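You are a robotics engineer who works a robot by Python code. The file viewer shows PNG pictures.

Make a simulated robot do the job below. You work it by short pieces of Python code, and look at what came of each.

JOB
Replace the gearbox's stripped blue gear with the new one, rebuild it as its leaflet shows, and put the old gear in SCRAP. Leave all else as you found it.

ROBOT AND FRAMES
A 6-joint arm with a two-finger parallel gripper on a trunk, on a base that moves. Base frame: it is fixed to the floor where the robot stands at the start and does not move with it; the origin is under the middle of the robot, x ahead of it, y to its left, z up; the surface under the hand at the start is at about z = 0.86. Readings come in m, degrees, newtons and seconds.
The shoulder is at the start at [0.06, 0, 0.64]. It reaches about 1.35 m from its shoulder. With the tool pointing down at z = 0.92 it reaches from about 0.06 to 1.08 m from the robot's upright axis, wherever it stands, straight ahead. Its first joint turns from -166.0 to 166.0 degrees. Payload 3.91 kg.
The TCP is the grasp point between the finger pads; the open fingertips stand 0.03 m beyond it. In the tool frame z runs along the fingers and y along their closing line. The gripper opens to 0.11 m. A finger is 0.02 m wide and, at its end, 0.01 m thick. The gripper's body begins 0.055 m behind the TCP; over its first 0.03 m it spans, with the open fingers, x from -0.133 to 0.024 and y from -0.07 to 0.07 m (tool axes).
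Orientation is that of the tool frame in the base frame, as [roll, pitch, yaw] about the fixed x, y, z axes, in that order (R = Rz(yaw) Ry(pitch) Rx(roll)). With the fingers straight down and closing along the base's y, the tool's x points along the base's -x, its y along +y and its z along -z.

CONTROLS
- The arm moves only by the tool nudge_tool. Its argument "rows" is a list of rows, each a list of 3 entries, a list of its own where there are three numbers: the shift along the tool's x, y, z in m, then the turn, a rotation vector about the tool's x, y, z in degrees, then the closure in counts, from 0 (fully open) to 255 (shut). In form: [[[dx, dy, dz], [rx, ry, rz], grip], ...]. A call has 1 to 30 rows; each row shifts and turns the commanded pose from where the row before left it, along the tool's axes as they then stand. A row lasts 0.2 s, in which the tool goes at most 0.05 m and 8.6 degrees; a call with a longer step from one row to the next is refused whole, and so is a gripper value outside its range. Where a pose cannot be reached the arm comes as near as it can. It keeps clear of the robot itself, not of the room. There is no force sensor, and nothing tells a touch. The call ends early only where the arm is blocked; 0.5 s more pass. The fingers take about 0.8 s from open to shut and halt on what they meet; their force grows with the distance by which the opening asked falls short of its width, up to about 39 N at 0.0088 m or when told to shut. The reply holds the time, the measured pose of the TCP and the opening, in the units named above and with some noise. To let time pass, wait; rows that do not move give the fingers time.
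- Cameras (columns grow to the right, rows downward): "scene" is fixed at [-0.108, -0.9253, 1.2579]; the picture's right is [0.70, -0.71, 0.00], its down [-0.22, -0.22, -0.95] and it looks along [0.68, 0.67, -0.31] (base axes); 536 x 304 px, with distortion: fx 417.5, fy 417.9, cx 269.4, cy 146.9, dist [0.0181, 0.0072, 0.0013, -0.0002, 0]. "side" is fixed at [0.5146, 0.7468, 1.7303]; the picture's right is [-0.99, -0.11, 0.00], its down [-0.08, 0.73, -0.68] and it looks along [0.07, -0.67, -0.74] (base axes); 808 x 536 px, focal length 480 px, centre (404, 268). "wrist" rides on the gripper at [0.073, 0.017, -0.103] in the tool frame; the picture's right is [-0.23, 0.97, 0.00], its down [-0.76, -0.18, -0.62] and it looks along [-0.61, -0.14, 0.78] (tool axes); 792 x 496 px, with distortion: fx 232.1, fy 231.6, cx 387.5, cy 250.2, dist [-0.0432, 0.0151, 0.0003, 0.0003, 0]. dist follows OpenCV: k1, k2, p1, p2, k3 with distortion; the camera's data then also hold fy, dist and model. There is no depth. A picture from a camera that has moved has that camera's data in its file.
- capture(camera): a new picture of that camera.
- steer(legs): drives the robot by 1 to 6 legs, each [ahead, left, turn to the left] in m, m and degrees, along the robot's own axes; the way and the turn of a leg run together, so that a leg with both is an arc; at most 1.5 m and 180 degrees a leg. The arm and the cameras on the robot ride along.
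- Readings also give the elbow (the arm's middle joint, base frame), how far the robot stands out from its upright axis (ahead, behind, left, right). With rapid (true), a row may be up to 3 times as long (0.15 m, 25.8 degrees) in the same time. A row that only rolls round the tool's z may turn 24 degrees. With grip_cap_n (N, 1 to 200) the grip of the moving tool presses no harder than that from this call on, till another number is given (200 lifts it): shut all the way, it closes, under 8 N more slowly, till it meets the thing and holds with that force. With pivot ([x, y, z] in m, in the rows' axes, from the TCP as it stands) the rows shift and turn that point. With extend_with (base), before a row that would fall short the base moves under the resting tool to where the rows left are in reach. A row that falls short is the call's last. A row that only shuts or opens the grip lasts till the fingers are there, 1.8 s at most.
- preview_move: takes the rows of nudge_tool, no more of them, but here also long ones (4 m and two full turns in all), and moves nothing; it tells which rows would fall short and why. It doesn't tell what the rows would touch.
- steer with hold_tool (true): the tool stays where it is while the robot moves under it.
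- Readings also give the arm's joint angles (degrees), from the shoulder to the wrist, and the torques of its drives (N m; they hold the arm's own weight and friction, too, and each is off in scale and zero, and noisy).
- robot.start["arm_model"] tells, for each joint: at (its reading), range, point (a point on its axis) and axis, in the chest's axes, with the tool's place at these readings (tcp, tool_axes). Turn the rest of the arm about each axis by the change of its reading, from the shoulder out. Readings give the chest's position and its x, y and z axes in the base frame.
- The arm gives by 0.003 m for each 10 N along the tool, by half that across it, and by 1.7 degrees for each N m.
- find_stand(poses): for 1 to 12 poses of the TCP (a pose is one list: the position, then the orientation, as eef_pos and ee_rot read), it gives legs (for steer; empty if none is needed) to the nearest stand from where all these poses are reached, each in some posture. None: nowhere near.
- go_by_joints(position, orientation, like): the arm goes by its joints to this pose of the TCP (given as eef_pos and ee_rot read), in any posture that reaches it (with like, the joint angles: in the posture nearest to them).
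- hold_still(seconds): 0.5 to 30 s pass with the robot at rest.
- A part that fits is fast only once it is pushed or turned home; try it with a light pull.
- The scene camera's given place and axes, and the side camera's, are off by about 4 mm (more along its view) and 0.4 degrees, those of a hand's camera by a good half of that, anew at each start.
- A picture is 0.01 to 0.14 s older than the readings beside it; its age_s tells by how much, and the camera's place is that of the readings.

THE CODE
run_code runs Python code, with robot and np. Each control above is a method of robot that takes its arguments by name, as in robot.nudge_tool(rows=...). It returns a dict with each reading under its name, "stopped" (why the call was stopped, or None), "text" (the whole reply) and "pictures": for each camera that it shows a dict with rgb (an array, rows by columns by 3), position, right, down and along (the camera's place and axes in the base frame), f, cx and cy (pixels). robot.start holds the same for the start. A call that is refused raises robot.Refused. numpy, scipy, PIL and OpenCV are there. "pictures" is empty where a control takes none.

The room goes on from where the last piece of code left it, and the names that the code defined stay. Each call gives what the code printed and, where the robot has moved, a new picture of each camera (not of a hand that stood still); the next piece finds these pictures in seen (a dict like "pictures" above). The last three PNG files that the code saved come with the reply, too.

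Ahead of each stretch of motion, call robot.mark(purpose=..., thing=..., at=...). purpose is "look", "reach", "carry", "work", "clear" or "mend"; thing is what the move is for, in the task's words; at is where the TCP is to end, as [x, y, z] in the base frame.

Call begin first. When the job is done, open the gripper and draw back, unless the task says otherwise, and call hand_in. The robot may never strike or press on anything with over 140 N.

Request:
begin()

```text
The code runs in /workdir/runs/start0.
t: 0.0
eef_pos: [0.5533, 0.3701, 1.121]
ee_rot: [-179.8, 0.0, -180.0]
finger_gap: 0.1099
joint angles: [-37.0, 2.4, 0.0, 82.2, -0.1, 95.2, 37.0]
joint torques: [1.77, -24.69, -0.69, -28.35, -0.19, -0.37, 0.27]
elbow: [0.1178, 0.0406, 1.2311]
robot x, y, heading: [-0.0043, -0.0038, 0.1]
stands out: [0.687, 0.305, 0.44, 0.305]
chest position: [0.0629, 0.0012, 0.6392]
chest axes: [[1.0, 0.0, -0.0028], [0.0, 1.0, -0.0014], [0.0028, 0.0014, 1.0]]
at 0 s; pictures: scene, wrist, side
```

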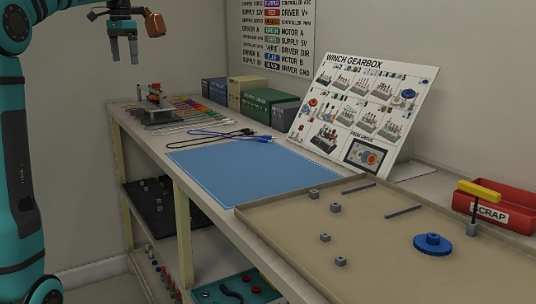

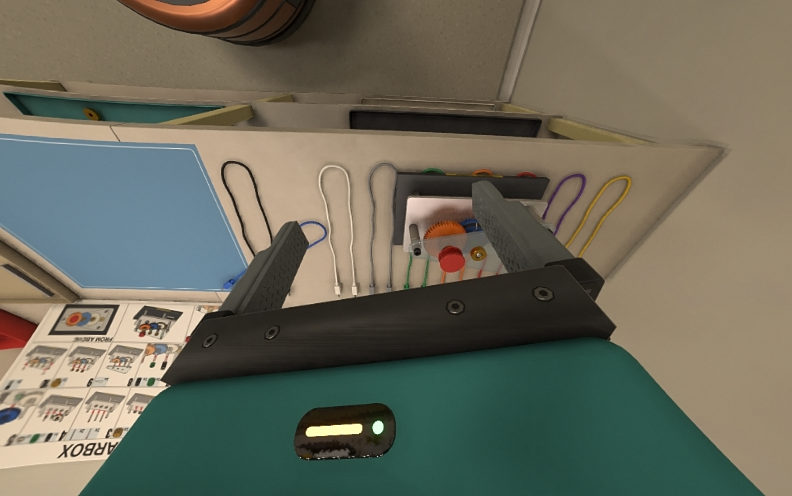

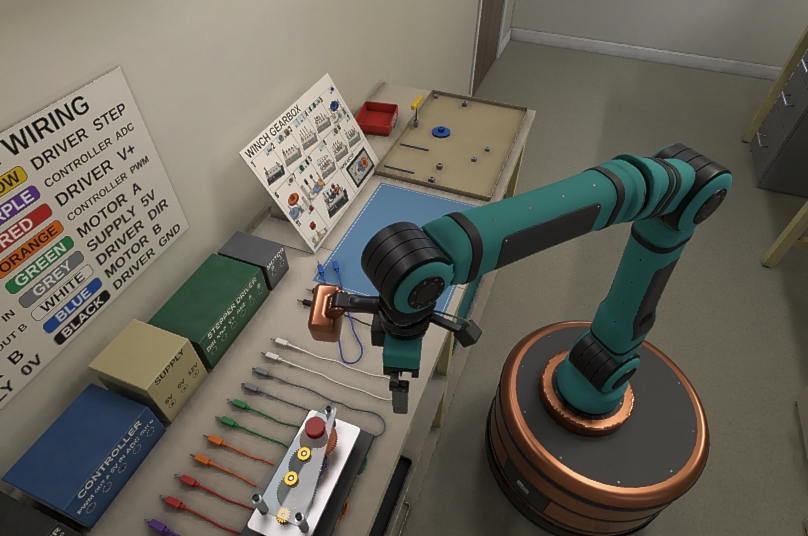

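```python
import numpy as np, cv2
from PIL import Image
print({k:v for k,v in robot.start.items() if k not in('pictures',)})
for k,p in robot.start['pictures'].items():
    print(k,{a:(b if a!='rgb' else b.shape) for a,b in p.items()})
def crop(p,box,s,name):
    im=Image.fromarray(p['rgb'] if isinstance(p,dict) else p).crop(box)
    im=im.resize((int(im.width*s),int(im.height*s)),Image.LANCZOS); im.save(name)
P=robot.start['pictures']
crop(P['scene'],(280,40,450,190),7,'a.png')
crop(P['side'],(230,380,400,536),6,'b.png')
crop(P['side'],(230,60,540,260),4,'c.png')
```

```text
{'stopped': None, 'text': 't: 0.0\neef_pos: [0.5533, 0.3701, 1.121]\nee_rot: [-179.8, 0.0, -180.0]\nfinger_gap: 0.1099\njoint angles: [-37.0, 2.4, 0.0, 82.2, -0.1, 95.2, 37.0]\njoint torques: [1.77, -24.69, -0.69, -28.35, -0.19, -0.37, 0.27]\nelbow: [0.1178, 0.0406, 1.2311]\nrobot x, y, heading: [-0.0043, -0.0038, 0.1]\nstands out: [0.687, 0.305, 0.44, 0.305]\nchest position: [0.0629, 0.0012, 0.6392]\nchest axes: [[1.0, 0.0, -0.0028], [0.0, 1.0, -0.0014], [0.0028, 0.0014, 1.0]]', 't': 0.0, 'eef_pos': [0.5533, 0.3701, 1.121], 'ee_rot': [-179.8, 0.0, -180.0], 'finger_gap': 0.1099, 'joint angles': [-37.0, 2.4, 0.0, 82.2, -0.1, 95.2, 37.0], 'joint torques': [1.77, -24.69, -0.69, -28.35, -0.19, -0.37, 0.27], 'elbow': [0.1178, 0.0406, 1.2311], 'robot x, y, heading': [-0.0043, -0.0038, 0.1], 'stands out': [0.687, 0.305, 0.44, 0.305], 'chest position': [0.0629, 0.0012, 0.6392], 'chest axes': [[1.0, 0.0, -0.0028], [0.0, 1.0, -0.0014], [0.0028, 0.0014, 1.0]], 'arm_model': {'at': [-36.99, 2.44, 0.0, 82.21, -0.11, 95.2, 36.98], 'range': [[-164.0, 164.0], [-84.0, 118.0], [0.0, 0.0], [2.0, 147.0], [-164.0, 164.0], [-115.0, 115.0], [-172.0, 172.0]], 'point': [[-0.0014, -0.0007, -0.1493], [-0.0018, -0.0009, 0.0007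], [0.0038, 0.0034, 0.1784], [0.0537, 0.0413, 0.5912], [0.1893, 0.1435, 0.6541], [0.4851, 0.3664, 0.6898], [0.4855, 0.3665, 0.6198]], 'axis': [[0.0028, 0.0014, -1.0], [-0.6017, 0.7987, -0.0006], [0.0, 0.0, 0.0], [-0.6017, 0.7987, -0.0006], [0.795, 0.599, 0.0962], [-0.6016, 0.7988, -0.0025], [0.006, 0.0013, -1.0]], 'slides': [False, False, False, False, False, False, False], 'tcp': [0.4863, 0.3667, 0.4849], 'tool_axes': [[-1.0, 0.0, -0.006], [0.0, 1.0, 0.0013], [0.006, 0.0013, -1.0]]}}
scene {'position': array([-0.108 , -0.9253,  1.2579]), 'right': array([ 0.702 , -0.7122,  0.    ]), 'down': array([-0.2238, -0.2206, -0.9493]), 'along': array([ 0.6761,  0.6664, -0.3142]), 'f': 417.5, 'cx': 269.4, 'cy': 146.9, 'fy': 417.9, 'dist': array([ 0.0181,  0.0072,  0.0013, -0.0002,  0.    ]), 'model': 'radial', 'age_s': 0.07, 'rgb': (304, 536, 3)}
wrist {'position': array([0.4799, 0.386 , 1.2223]), 'right': array([ 0.2267,  0.9739, -0.0012]), 'down': array([ 0.7613, -0.1764,  0.6239]), 'along': array([ 0.6075, -0.1424, -0.7815]), 'f': 232.1, 'cx': 387.5, 'cy': 250.2, 'fy': 231.6, 'dist': array([-0.0432,  0.0151,  0.0003,  0.0003,  0.    ]), 'model': 'radial', 'age_s': 0.095, 'rgb': (496, 792, 3)}
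side {'position': array([0.5146, 0.7468, 1.7303]), 'right': array([-0.994 , -0.1091,  0.    ]), 'down': array([-0.0802,  0.7309, -0.6777]), 'along': array([ 0.074 , -0.6737, -0.7353]), 'f': 480.0, 'cx': 404.0, 'cy': 268.0, 'age_s': 0.087, 'rgb': (536, 808, 3)}
at 0 s; pictures: a.png, b.png, c.png
```

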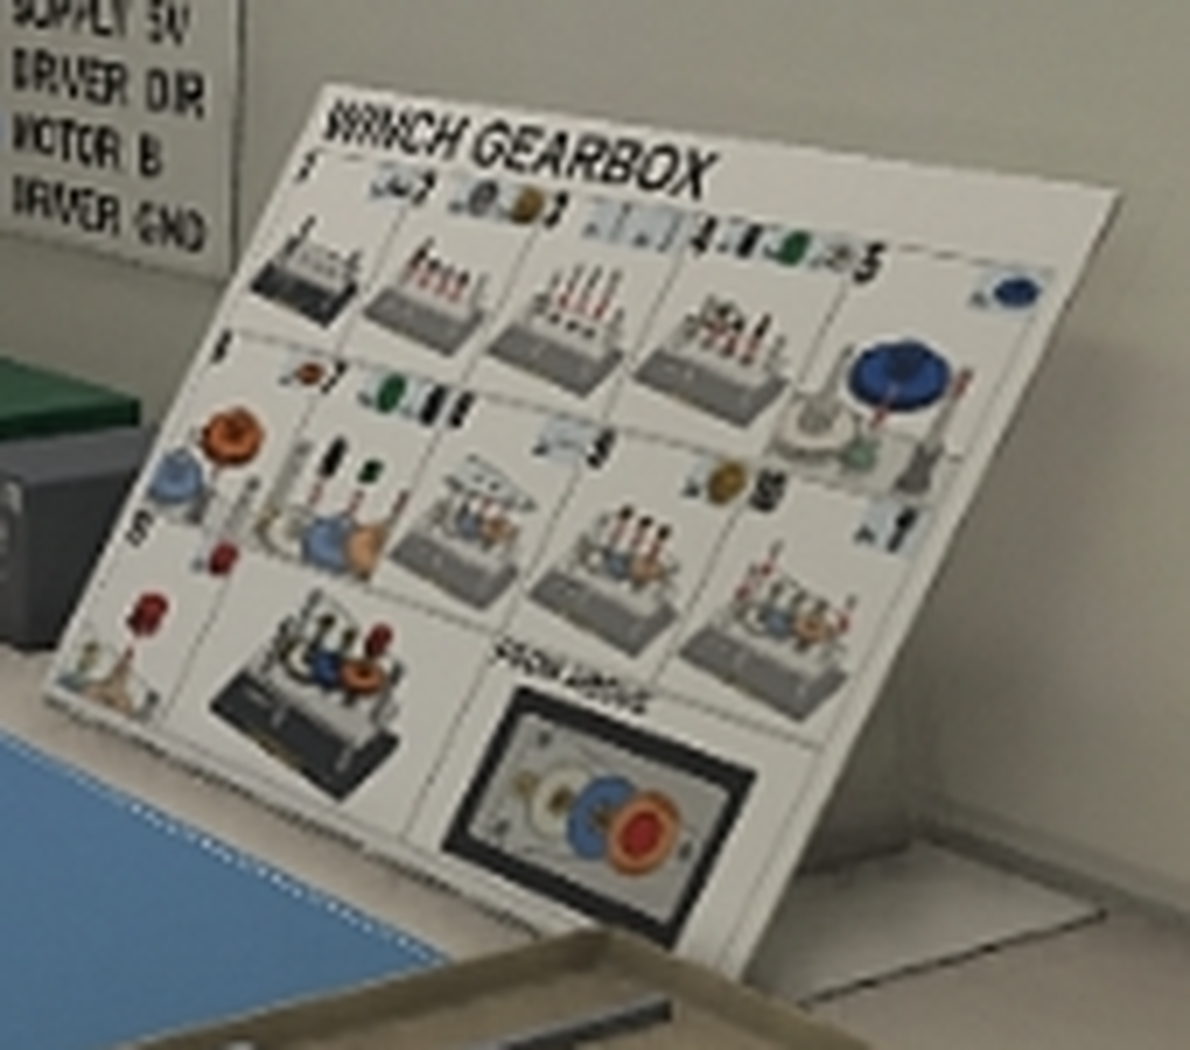

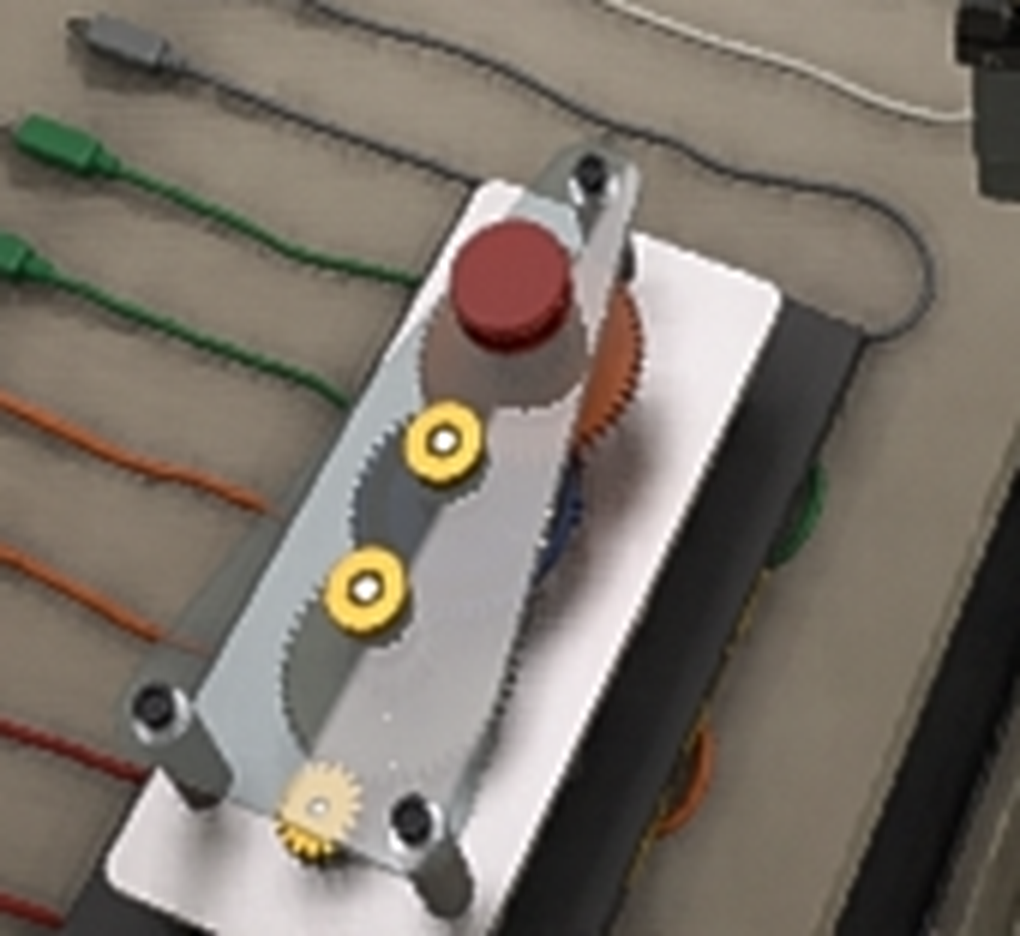

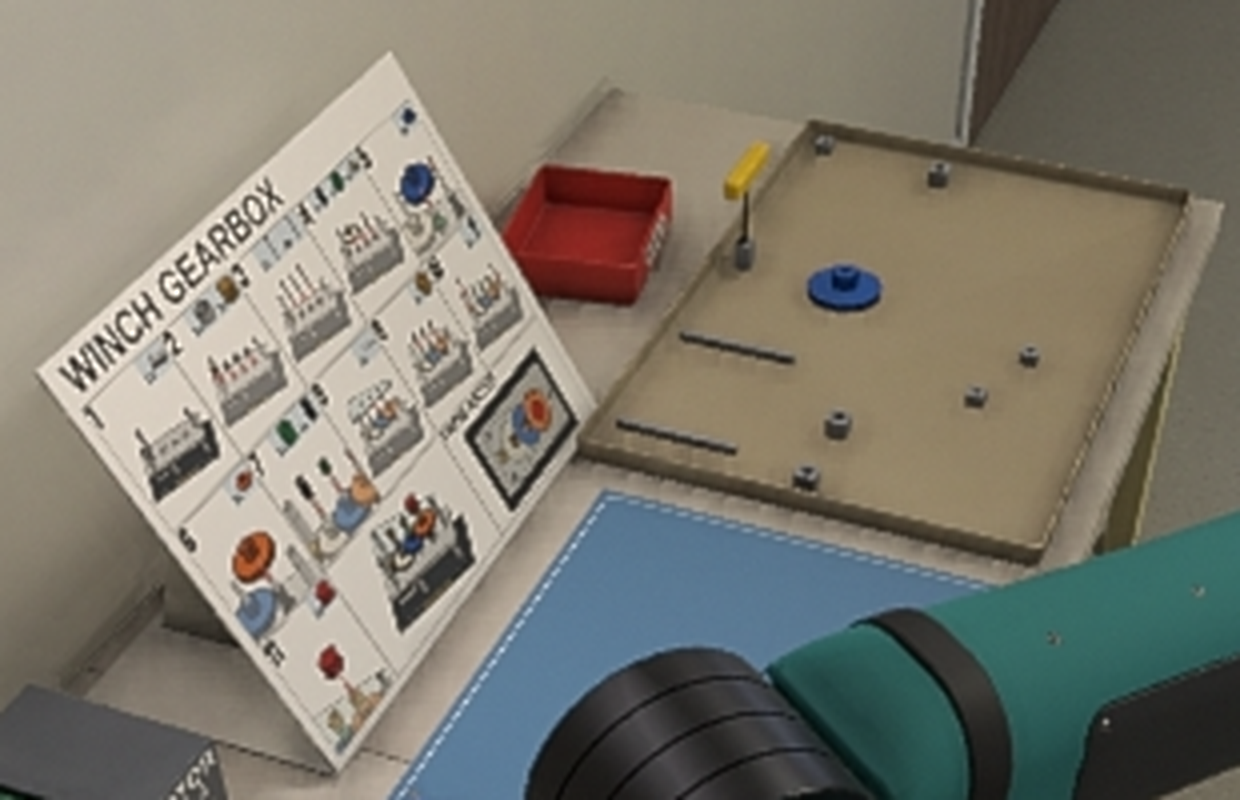

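```python
def avg(cam,n=8):
    ims=[];p=None
    for i in range(n):
        r=robot.capture(camera=cam); p=r['pictures'][cam]; ims.append(p['rgb'].astype(np.float32))
    q=dict(p); q['rgb']=np.clip(np.mean(ims,0)+.5,0,255).astype(np.uint8); q['f32']=np.mean(ims,0); q['sd']=np.std(ims,0).mean()
    return q
S0={c:avg(c,10) for c in ('scene','side','wrist')}
for c in S0: print(c,S0[c]['sd'],S0[c]['position'],S0[c]['along'])
crop(S0['scene'],(120,70,200,140),14,'a.png')
crop(S0['wrist'],(380,160,570,290),7,'b.png')
crop(S0['scene'],(230,160,536,304),5,'c.png')
```

```text
scene 0.7067117 [-0.108  -0.9253  1.2579] [ 0.6761  0.6664 -0.3142]
side 0.70592225 [0.5146 0.7468 1.7303] [ 0.074  -0.6737 -0.7353]
wrist 5.9440985 [0.4799 0.386  1.2223] [ 0.6075 -0.1424 -0.7815]
at 0 s; pictures: a.png, b.png, c.png
```

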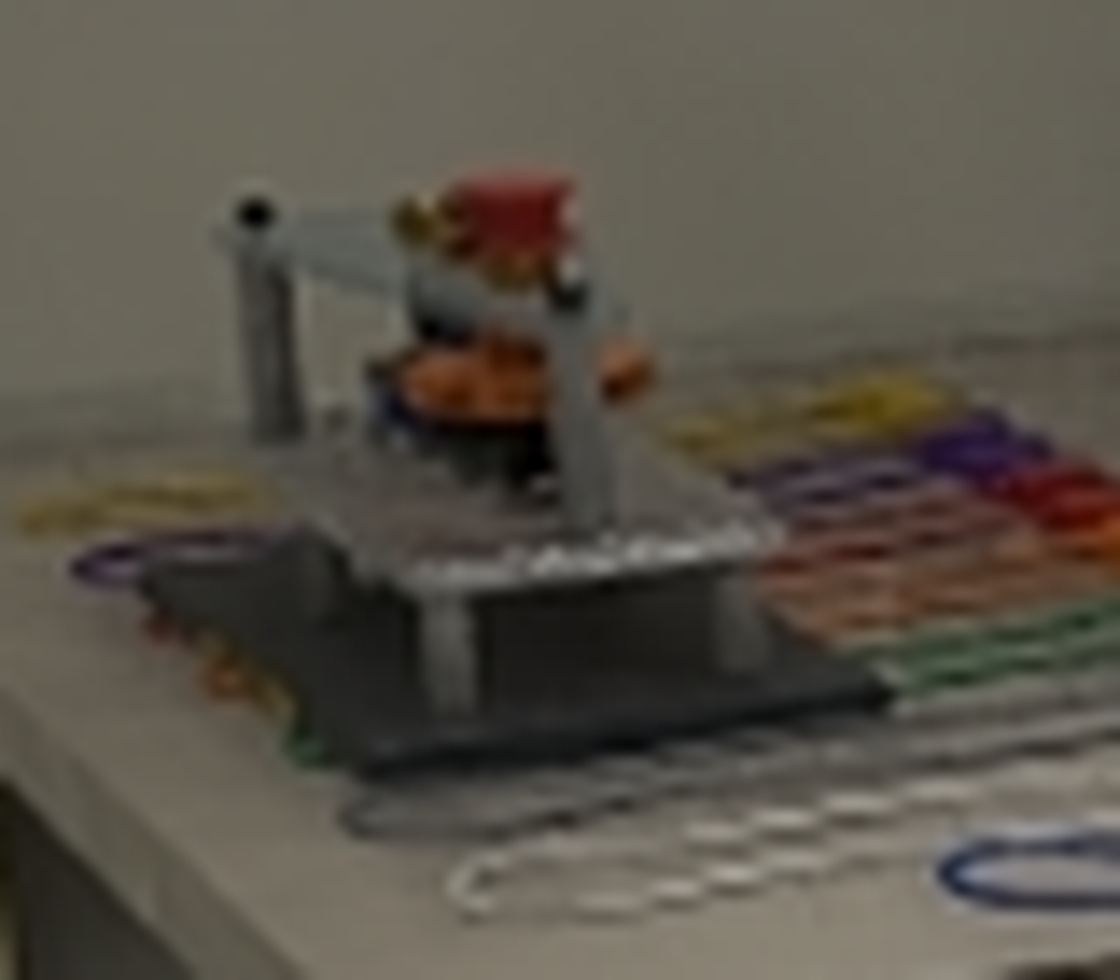

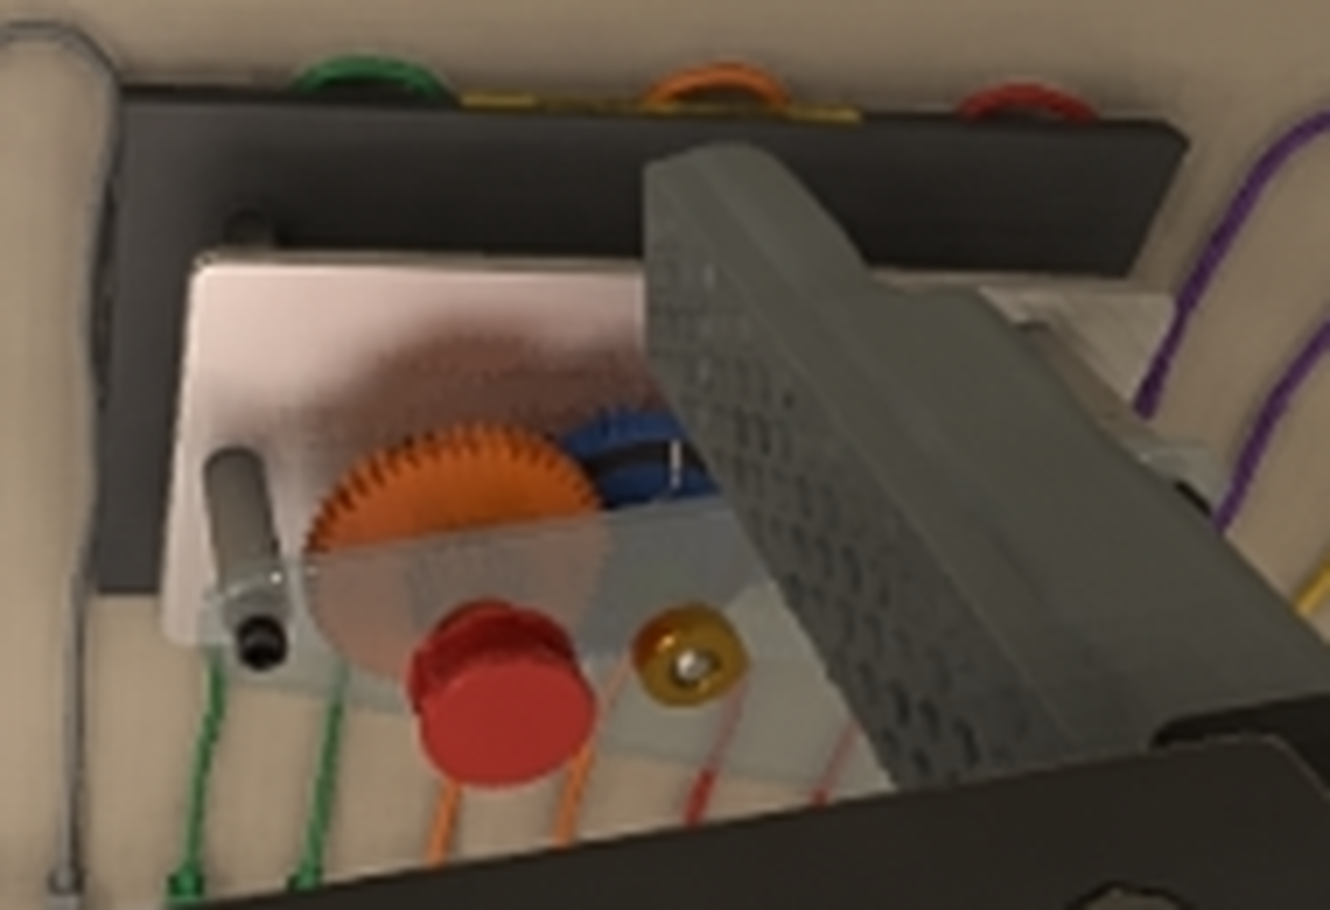

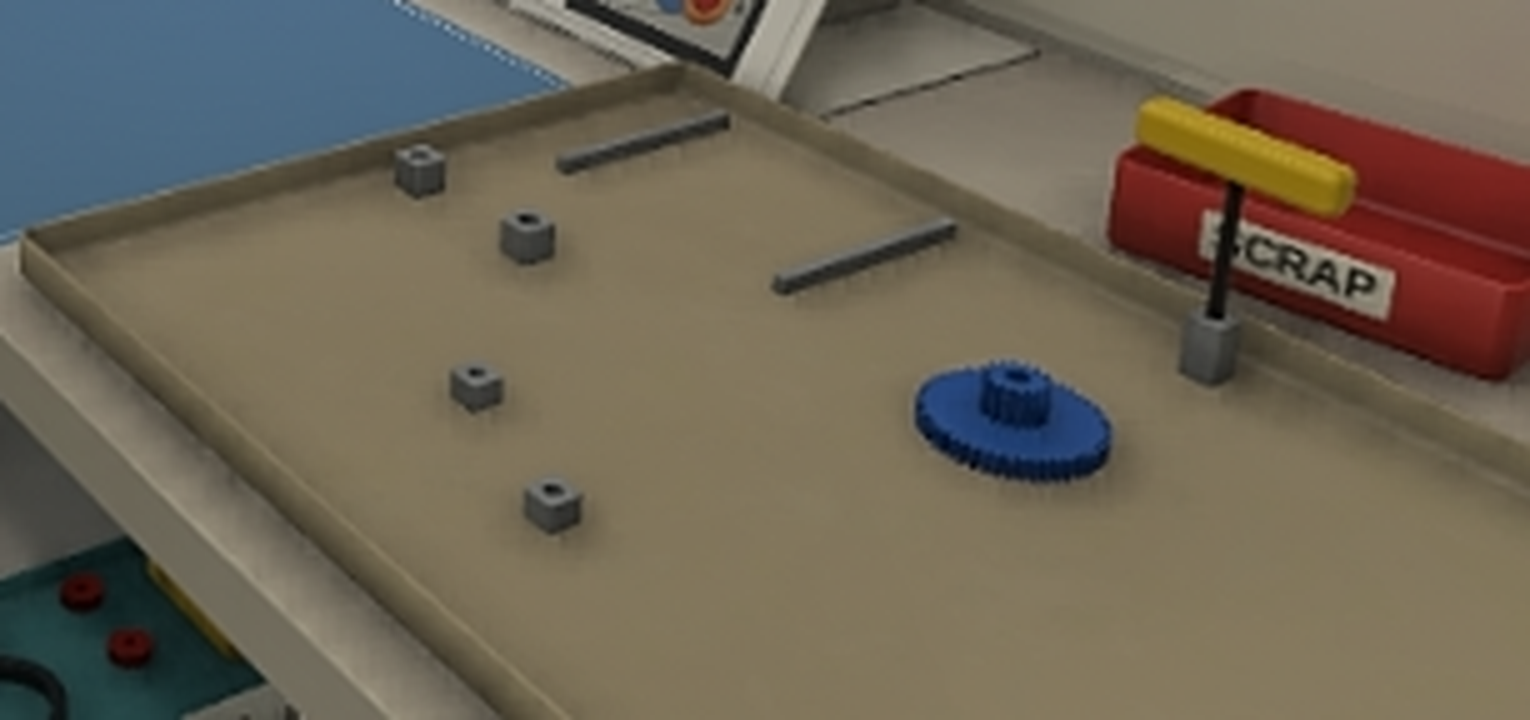

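```python
from scipy.spatial.transform import Rotation as Ro
from scipy.optimize import least_squares
np.set_printoptions(precision=4,suppress=True,linewidth=160)
def KD(p):
    K=np.array([[p['f'],0,p['cx']],[0,p.get('fy',p['f']),p['cy']],[0,0,1.]]); D=np.array(p.get('dist',np.zeros(5)),float); return K,D
def Rc(p):
    M=np.array([p['right'],p['down'],p['along']],float).T
    U,_,V=np.linalg.svd(M); return U@V
def ray(p,uv):
    K,D=KD(p); x=cv2.undistortPointsIter(np.array([[uv]],float),K,D,None,None,(3,50,1e-9))[0,0]
    d=Rc(p)@np.array([x[0],x[1],1.]); return np.array(p['position'],float),d/np.linalg.norm(d)
def proj(p,X):
    K,D=KD(p); X=np.atleast_2d(np.array(X,float)); Y=(X-p['position'])@Rc(p)
    return cv2.projectPoints(Y,np.zeros(3),np.zeros(3),K,D)[0][:,0,:].squeeze()
def onz(p,uv,z):
    o,d=ray(p,uv); return o+d*(z-o[2])/d[2]
def tri(*obs):
    A=np.zeros((3,3));b=np.zeros(3);rs=[ray(p,uv) for p,uv in obs]
    for o,d in rs:
        M=np.eye(3)-np.outer(d,d);A+=M;b+=M@o
    X=np.linalg.solve(A,b)
    return X,[round(float(np.linalg.norm(np.cross(X-o,d))),4) for o,d in rs]
sc,sd,wr=S0['scene'],S0['side'],S0['wrist']
def cs(x,y): return (230+x/5-.5,160+y/5-.5)
def cd(x,y): return (230+x/4-.5,60+y/4-.5)
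print('newgear top',tri((sc,cs(1015,377)),(sd,cd(845,271))))
print('blk1',tri((sc,cs(420,153)),(sd,cd(805,470))))
print('blk2',tri((sc,cs(528,217)),(sd,cd(838,418))))
print('blk3',tri((sc,cs(476,372)),(sd,cd(976,391))))
print('blk4',tri((sc,cs(553,489)),(sd,cd(1029,351))))
print('key holder',tri((sc,cs(1215,317)),(sd,cd(744,243))))
print('key handle',tri((sc,cs(1243,150)),(sd,cd(747,168))))
print('rail1',tri((sc,cs(562,160)),(sd,cd(735,449))),tri((sc,cs(726,118)),(sd,cd(618,423))))
print('rail2',tri((sc,cs(778,281)),(sd,cd(793,358))),tri((sc,cs(953,224)),(sd,cd(683,335))))
def ca(x,y): return (280+x/7-.5,40+y/7-.5)
LTL=tri((sc,ca(325,85)),(sd,cd(37,372)));LTR=tri((sc,ca(1120,190)),(sd,cd(390,52)));LBL=tri((sc,ca(42,695)),(sd,cd(337,772)))
print('leaflet',LTL,LTR,LBL)
def cb(x,y): return (230+x/6-.5,380+y/6-.5)
def cw(x,y): return (380+x/7-.5,160+y/7-.5)
def cg(x,y): return (120+x/14-.5,70+y/14-.5)
print('drum',tri((sd,cb(511,278)),(wr,cw(506,720)),(sc,cg(515,183))))
print('bush mid',tri((sd,cb(443,440)),(wr,cw(691,665))))
print('screw C',tri((sd,cb(592,172)),(wr,cw(261,646)),(sc,cg(565,283))))
print('screw near',tri((sd,cb(412,820)),(sc,cg(255,205))))
for n,uv in dict(A=(155,706),B=(412,820),C=(592,172),b1=(366,588),b2=(443,440)).items(): print(n,onz(sd,cb(*uv),0.985))
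for uv in [(480,178),(783,295),(105,868)]: print(onz(sd,cb(*uv),0.915))
```

```text
newgear top (array([ 0.5496, -0.6739,  0.8818]), [0.0021, 0.0021])
blk1 (array([ 0.5619, -0.4018,  0.8783]), [0.0002, 0.0002])
blk2 (array([ 0.5428, -0.4727,  0.8771]), [0.0012, 0.0012])
blk3 (array([ 0.4383, -0.5271,  0.871 ]), [0.0001, 0.0001])
blk4 (array([ 0.3974, -0.5895,  0.8696]), [0.0007, 0.0007])
key holder (array([ 0.637 , -0.708 ,  0.8836]), [0.0034, 0.0034])
key handle (array([ 0.6355, -0.7087,  0.9506]), [0.0031, 0.0031])
rail1 (array([ 0.6173, -0.4379,  0.8677]), [0.0009, 0.0009]) (array([ 0.7102, -0.4643,  0.8667]), [0.0023, 0.0023])
rail2 (array([ 0.5835, -0.5649,  0.8666]), [0.0013, 0.0013]) (array([ 0.6755, -0.5914,  0.8668]), [0.0037, 0.0037])
leaflet (array([ 0.9735, -0.1087,  1.1284]), [0.0008, 0.0008]) (array([ 0.8675, -0.5161,  1.1261]), [0.0036, 0.0036]) (array([ 0.8325, -0.0717,  0.866 ]), [0.0014, 0.0014])
drum (array([0.688 , 0.4282, 1.0016]), [0.0056, 0.0073, 0.0059])
bush mid (array([0.7077, 0.4641, 0.9728]), [0.0024, 0.0024])
screw C (array([0.6763, 0.3872, 0.9829]), [0.0065, 0.0076, 0.0063])
screw near (array([0.6837, 0.5618, 0.9823]), [0.0045, 0.0045])
A [0.7564 0.542  0.985 ]
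B [0.6874 0.5603 0.985 ]
C [0.6804 0.393  0.985 ]
b1 [0.7127 0.5091 0.985 ]
b2 [0.7028 0.4705 0.985 ]
[0.7293 0.3654 0.915 ]
[0.6317 0.3917 0.915 ]
[0.7794 0.5625 0.915 ]
at 0 s; pictures: none, as the robot has not moved
```

```python
for i in range(4):
    r=robot.capture(camera='wrist'); p=r['pictures']['wrist']
    print({k:v for k,v in r.items() if k not in('pictures',)}, p['position'],p['along'],p['age_s'],p['rgb'].mean())
Image.fromarray(np.hstack([p['rgb'][150:300,350:600],S0['wrist']['rgb'][150:300,350:600]])).resize((1500,450),Image.LANCZOS).save('c.png')
def rect(p,O,U,V,w,h,res):
    xs=(np.arange(int(w/res))+.5)*res; ys=(np.arange(int(h/res))+.5)*res
    X=O+xs[None,:,None]*U+ys[:,None,None]*V
    uv=proj(p,X.reshape(-1,3)).reshape(len(ys),len(xs),2).astype(np.float32)
    src=p.get('f32',p['rgb'])
    return np.clip(cv2.remap(src,uv[...,0],uv[...,1],cv2.INTER_CUBIC),0,255).astype(np.uint8)
LO=LTL[0];LU=LTR[0]-LO;LU/=np.linalg.norm(LU);LV=LBL[0]-LO;LV-=LU*(LV@LU);LV/=np.linalg.norm(LV);LN=np.cross(LV,LU)
print(LU,LV,LN)
Image.fromarray(rect(sc,LO-.01*LU-.01*LV,LU,LV,.44,.32,.0003)).save('a.png')
Image.fromarray(rect(sd,LO-.01*LU-.01*LV,LU,LV,.44,.32,.0003)).save('b.png')
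```

```text
{'stopped': None, 'text': 'taken', 'taken': ''} [0.4799 0.386  1.2223] [ 0.6075 -0.1424 -0.7815] 0.095 103.99499361898556
{'stopped': None, 'text': 'taken', 'taken': ''} [0.4799 0.386  1.2223] [ 0.6075 -0.1424 -0.7815] 0.095 96.38145229173455
{'stopped': None, 'text': 'taken', 'taken': ''} [0.4799 0.386  1.2223] [ 0.6075 -0.1424 -0.7815] 0.095 92.76294870750516
{'stopped': None, 'text': 'taken', 'taken': ''} [0.4799 0.386  1.2223] [ 0.6075 -0.1424 -0.7815] 0.095 94.17709266726403
[-0.2519 -0.9677 -0.0055] [-0.4688  0.127  -0.8741] [-0.8466  0.2176  0.4857]
at 0 s; pictures: c.png, a.png, b.png
```

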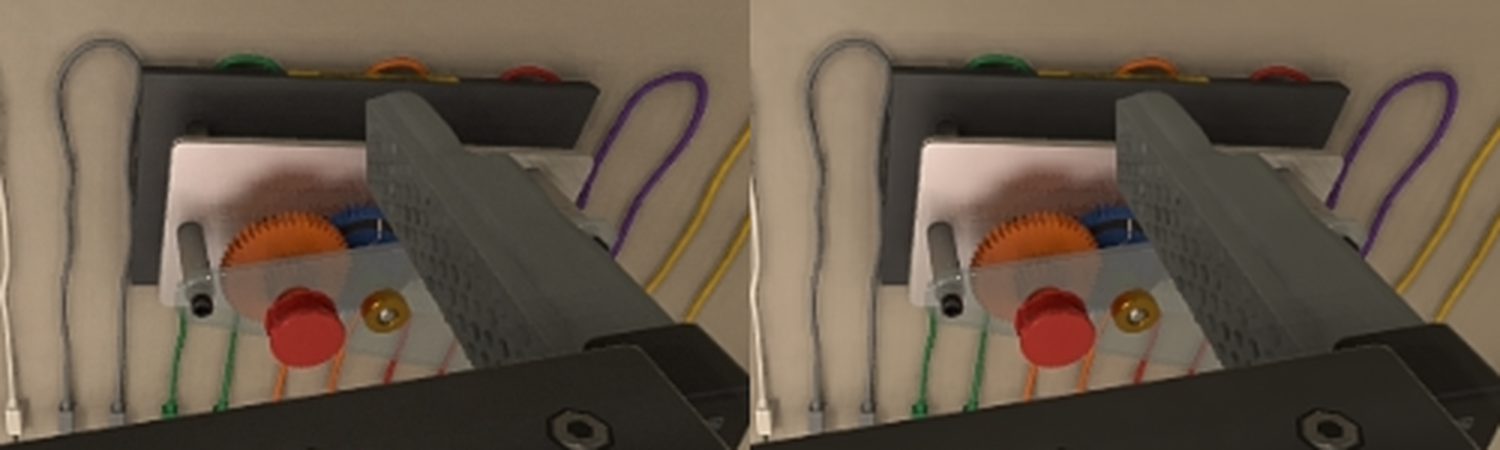

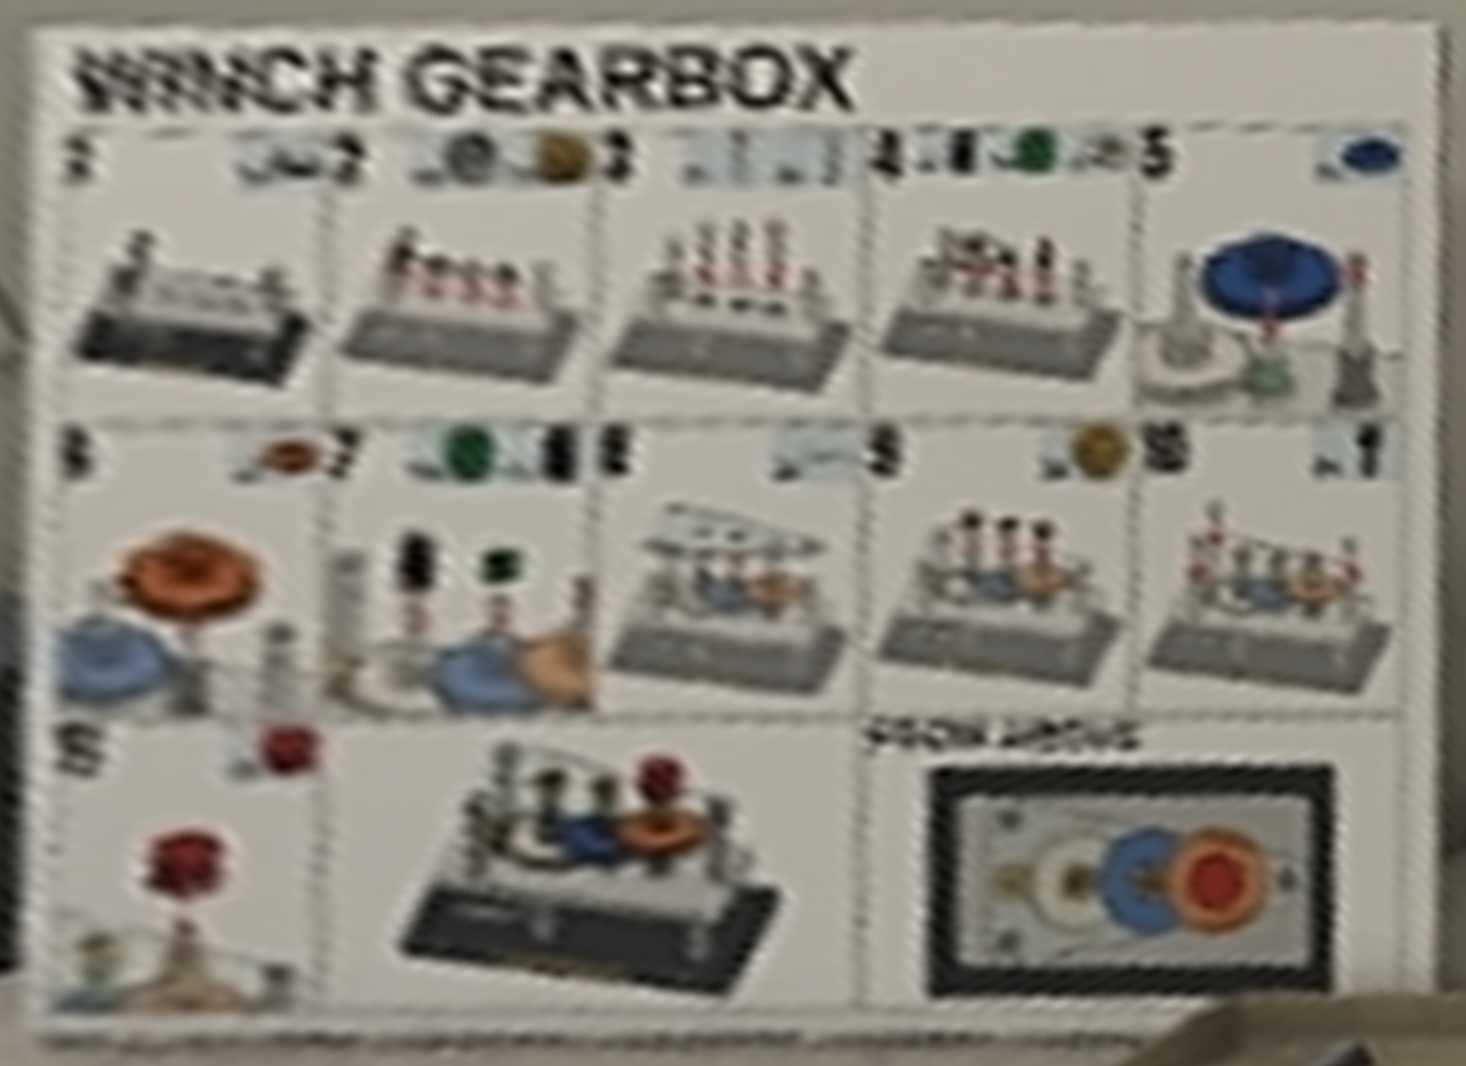

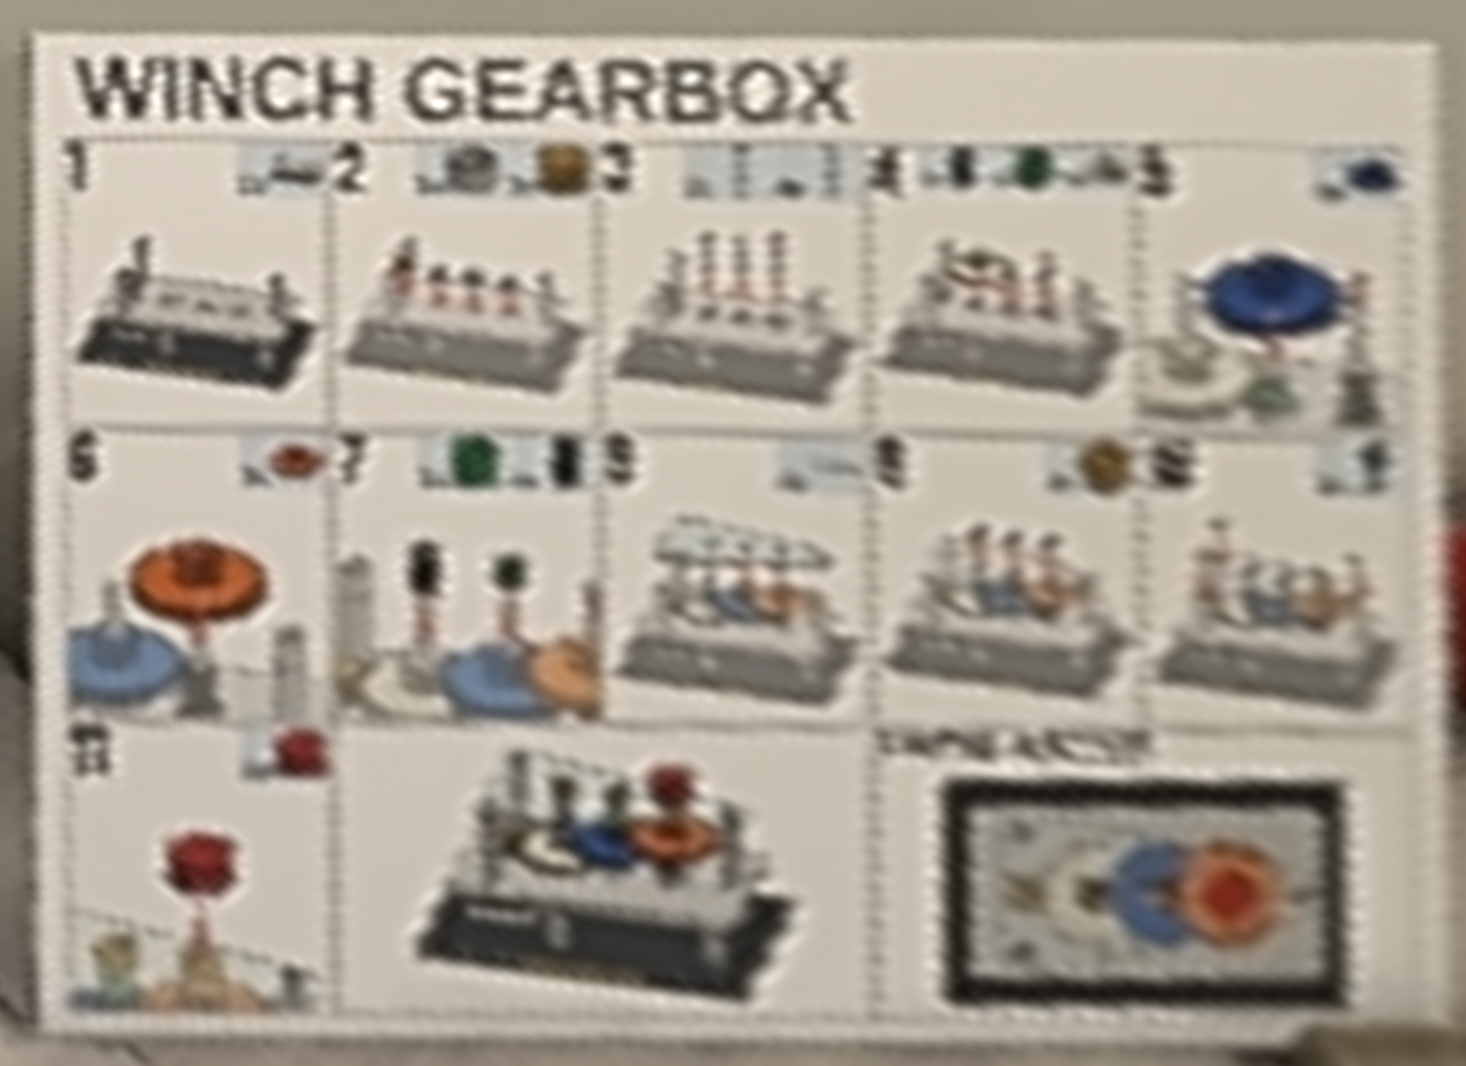

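```python
import pickle
def Ryaw(yaw): return Ro.from_euler('xyz',[180,0,yaw],degrees=True).as_matrix()
def Rof(r): return Ro.from_euler('xyz',r['ee_rot'],degrees=True).as_matrix()
def G(gap): return float(np.clip(round(255*(1-gap/0.11)),0,255))
ST=dict(p=np.array(robot.start['eef_pos']),R=Ryaw(180),g=0.,yaw=180.,last=robot.start)
LOG=[]; V={'w0':S0['wrist']}; V['w0']['eef']=np.array(robot.start['eef_pos']); V['w0']['rot']=robot.start['ee_rot']
def send(poses,quiet=False,**kw):
    # poses: list of (p,R,g) absolute commanded poses
    rows=[];p,R=ST['p'],ST['R']
    for q,Q,g in poses:
        rows.append([[float(v) for v in R.T@(q-p)],[float(v) for v in Ro.from_matrix(R.T@Q).as_rotvec(degrees=True)],int(round(g))]); p,R=q,Q
    r=robot.nudge_tool(rows=rows,**kw)
    ST.update(p=np.array(p),R=R,g=poses[-1][2],last=r)
    e=np.array(r['eef_pos'])-p; er=Ro.from_matrix(Rof(r)@R.T).as_rotvec(degrees=True)
    LOG.append(dict(cmd=np.array(p),R=R,g=ST['g'],r={k:v for k,v in r.items() if k!='pictures'},n=len(rows)))
    if not quiet or r['stopped']: print('n',len(rows),'t',r['t'],'pos',r['eef_pos'],'rot',r['ee_rot'],'err mm',np.round(e*1000,1),'deg',np.round(er,2),'gap',r['finger_gap'],'tq',r['joint torques'],'j7',r['joint angles'][6],'STOP '+str(r['stopped'])+r['text'] if r['stopped'] else '')
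    return r
def plan(wps,v=0.048,w=8.3,blend=0.04,vend=None,tilt=None):
    # wps: list of (pos,yaw,grip[,vmax]); None keeps. returns absolute poses
    pts=[np.r_[ST['p'],ST['yaw'],ST['g'],v]]
    for wp in wps:
        a=pts[-1].copy()
        if wp[0] is not None: a[:3]=wp[0]
        if len(wp)>1 and wp[1] is not None: a[3]=wp[1]
        if len(wp)>2 and wp[2] is not None: a[4]=wp[2]
        a[5]=wp[3] if len(wp)>3 else v
        pts.append(a)
    dense=[pts[0].copy()];dense[0][5]=pts[1][5]
    def line(a,b,vv):
        for s in np.linspace(0,1,60)[1:]:
            c=a+(b-a)*s;c[5]=vv;dense.append(c)
    cur=pts[0]
    for i in range(1,len(pts)):
        if i<len(pts)-1:
            l0=np.linalg.norm(pts[i][:3]-pts[i-1][:3]);l1=np.linalg.norm(pts[i+1][:3]-pts[i][:3])
            b=min(blend,.45*l0,.45*l1)
            if b>1e-5:
                a=pts[i]+(pts[i-1]-pts[i])*b/l0;c=pts[i]+(pts[i+1]-pts[i])*b/l1
                line(cur,a,pts[i][5])
                for s in np.linspace(0,1,30)[1:]:
                    d=(1-s)**2*a+2*s*(1-s)*pts[i]+s*s*c;d[5]=pts[i][5]*(1-s)+pts[i+1][5]*s;dense.append(d)
                cur=c;continue
        line(cur,pts[i],pts[i][5]);cur=pts[i]
    D=np.array(dense);dd=np.diff(D,axis=0)
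    c=np.maximum(np.maximum(np.linalg.norm(dd[:,:3],axis=1)/D[1:,5],np.abs(dd[:,3])/w),np.abs(dd[:,4])/60)+1e-9
    C=np.r_[0,np.cumsum(c)];T=C[-1]
    n=max(1,int(np.ceil(T+ (1.0 if T>1 else 0))))
    wts=np.ones(n)
    if n>=3: wts[0]=wts[-1]=.5
    s=np.cumsum(wts)/wts.sum()*T
    out=[]
    for x in s:
        d=np.array([np.interp(x,C,D[:,k]) for k in range(5)]);out.append((d[:3],d[3],d[4]))
    return out
TILT=[np.eye(3)]
def go(wps,quiet=False,extra=0,kw={},**k):
    o=plan(wps,**k); o+= [o[-1]]*extra
    r=None
    nch=int(np.ceil(len(o)/30)); m=int(np.ceil(len(o)/nch))
    for i in range(0,len(o),m):
        ch=o[i:i+m]
        r=send([(p,TILT[0]@Ryaw(y),g) for p,y,g in ch],quiet=quiet,**kw); ST['yaw']=ch[-1][1]
        if r['stopped']: break
    return r
def snap(name,n=6,cam='wrist'):
    q=avg(cam,n); r=ST['last']; q['eef']=np.array(r['eef_pos']); q['rot']=r['ee_rot']; q['gap']=r['finger_gap']; q['cmd']=ST['p'].copy(); q['cmdR']=ST['R'].copy(); V[name]=q; return q
def zoom(p,box,s,name='a.png',gain=1.,marks=(),grid=10,gamma=1.):
    x0,y0,x1,y1=[int(v) for v in box]
    src=p.get('f32',p['rgb']).astype(np.float32)
    M=np.array([[s,0,-(x0-.5)*s-.5],[0,s,-(y0-.5)*s-.5]],float)
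    im=cv2.warpAffine(src,M,((x1-x0)*s,(y1-y0)*s),flags=cv2.INTER_CUBIC)
    im=(np.clip(im*gain/255,0,1)**gamma*255).astype(np.uint8).copy()
    if grid:
        for x in range(x0+(-x0)%grid,x1,grid):
            X=int((x-x0+.5)*s);cv2.line(im,(X,0),(X,8),(255,255,0),1);cv2.putText(im,str(x),(X-12,20),0,.4,(255,255,0),1)
        for y in range(y0+(-y0)%grid,y1,grid):
            Y=int((y-y0+.5)*s);cv2.line(im,(0,Y),(8,Y),(255,255,0),1);cv2.putText(im,str(y),(10,Y+4),0,.4,(255,255,0),1)
    for m in marks:
        col=(0,255,0)
        if isinstance(m,tuple): m,col=m
        m=np.atleast_2d(m);Q=(m-[x0,y0]+.5)*s-.5
        for q in Q:
            if np.all(np.abs(q)<1e4):
                if len(Q)>8: cv2.circle(im,tuple(np.round(q).astype(int)),1,col,-1)
                else: cv2.drawMarker(im,tuple(np.round(q).astype(int)),col,cv2.MARKER_CROSS,10,1)
    if name: Image.fromarray(im).save(name)
    return im
YG=255.5
robot.mark(purpose='reach',thing='red drum on the gearbox',at=[0.69,0.43,1.02])
r=go([([0.683,0.415,1.10],YG,0)])
print(r['text'])
q=snap('w1'); print(q['position'],r['pictures']['wrist']['position'],q['along'],q['age_s'])
zoom(q,(290,140,490,320),6,gain=1.2)
```

```text
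n 11 t 3.5 pos [0.6808, 0.4139, 1.1012] rot [-179.7, -0.2, -104.8] err mm [-2.2 -1.1  1.2] deg [-0.27 -0.24 -0.3 ] gap 0.1099 tq [2.19, -36.57, -0.19, -27.08, 0.02, -0.29, 0.22] j7 -41.5 
t: 3.5
eef_pos: [0.6808, 0.4139, 1.1012]
ee_rot: [-179.7, -0.2, -104.8]
finger_gap: 0.1099
joint angles: [-33.7, 15.5, 0.0, 67.7, -0.3, 96.5, -41.5]
joint torques: [2.19, -36.57, -0.19, -27.08, 0.02, -0.29, 0.22]
elbow: [0.2297, 0.1119, 1.1991]
joints allow a turn about the tool's z of: [210.0, -130.0]
robot x, y, heading: [-0.0043, -0.0038, 0.1]
stands out: [0.773, 0.305, 0.544, 0.305]
chest position: [0.0634, 0.0015, 0.6392]
chest axes: [[1.0, 0.0, -0.0036], [0.0, 1.0, -0.0018], [0.0036, 0.0018, 1.0]]
Traceback (most recent call last):
  File "code5", line 93, in <module>
    q=snap('w1'); print(q['position'],r['pictures']['wrist']['position'],q['along'],q['age_s'])
                                      ~~~~~~~~~~~~~^^^^^^^^^
KeyError: 'wrist'
at 3 s; pictures: scene, wrist, side
```

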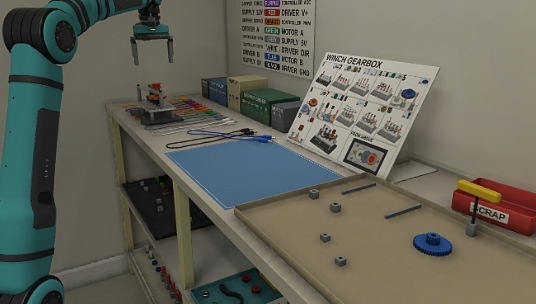

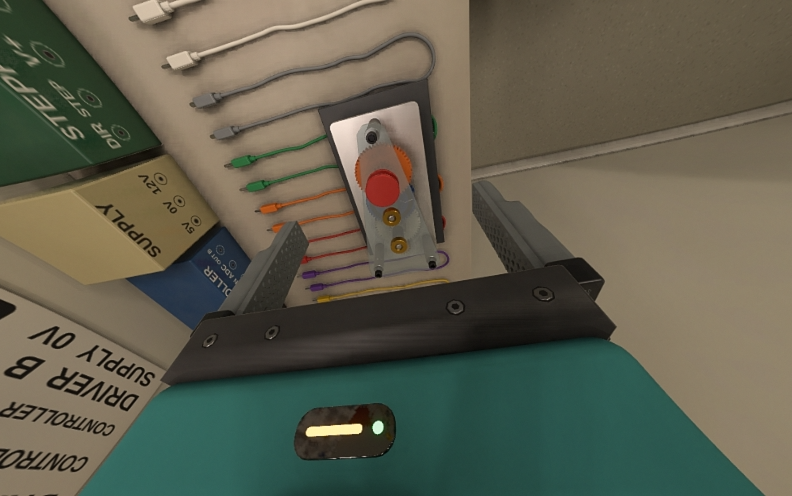

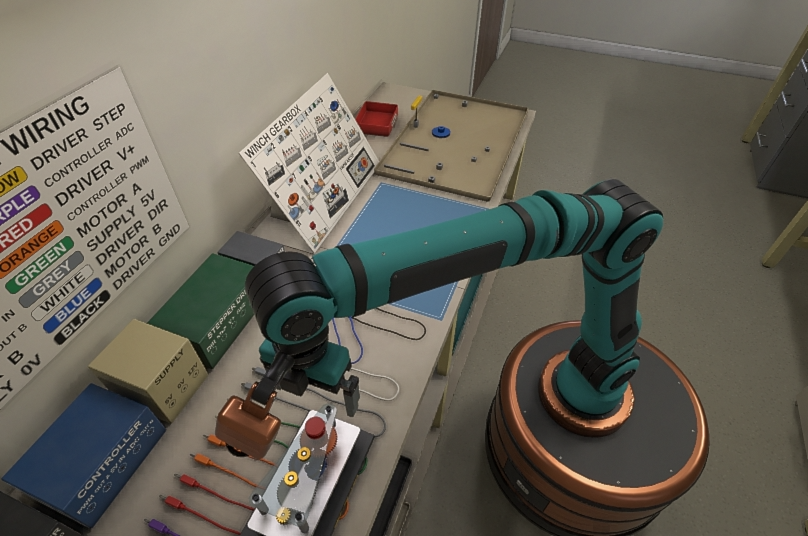

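```python
q=V['w1']; print(q['position'],q['along'],q['age_s'],seen['wrist']['position'],seen['wrist']['along'])
for k in ('w0','w1'):
    q=V[k];R=Ro.from_euler('xyz',q['rot'],degrees=True).as_matrix()
    print(R.T@(q['position']-q['eef']),'\n',(R.T@Rc(q)).T)
zoom(q,(320,95,450,205),9,'a.png',gain=1.2);zoom(q,(340,190,460,290),10,'b.png',gain=1.2)
zoom(V['w0'],(390,165,560,290),8,'c.png',gain=1.2)
```

```text
[0.6459 0.3474 1.2037] [ 0.2929  0.5487 -0.7831] 0.082 [0.6459 0.3474 1.2037] [ 0.2929  0.5487 -0.7831]
[ 0.0734  0.0155 -0.1014] 
 [[-0.2267  0.974  -0.0022]
 [-0.7613 -0.1786 -0.6233]
 [-0.6075 -0.1397  0.782 ]]
[ 0.0736  0.0162 -0.1023] 
 [[-0.226   0.9741 -0.0026]
 [-0.7611 -0.1782 -0.6236]
 [-0.608  -0.1389  0.7817]]
at 3 s; pictures: a.png, b.png, c.png
```

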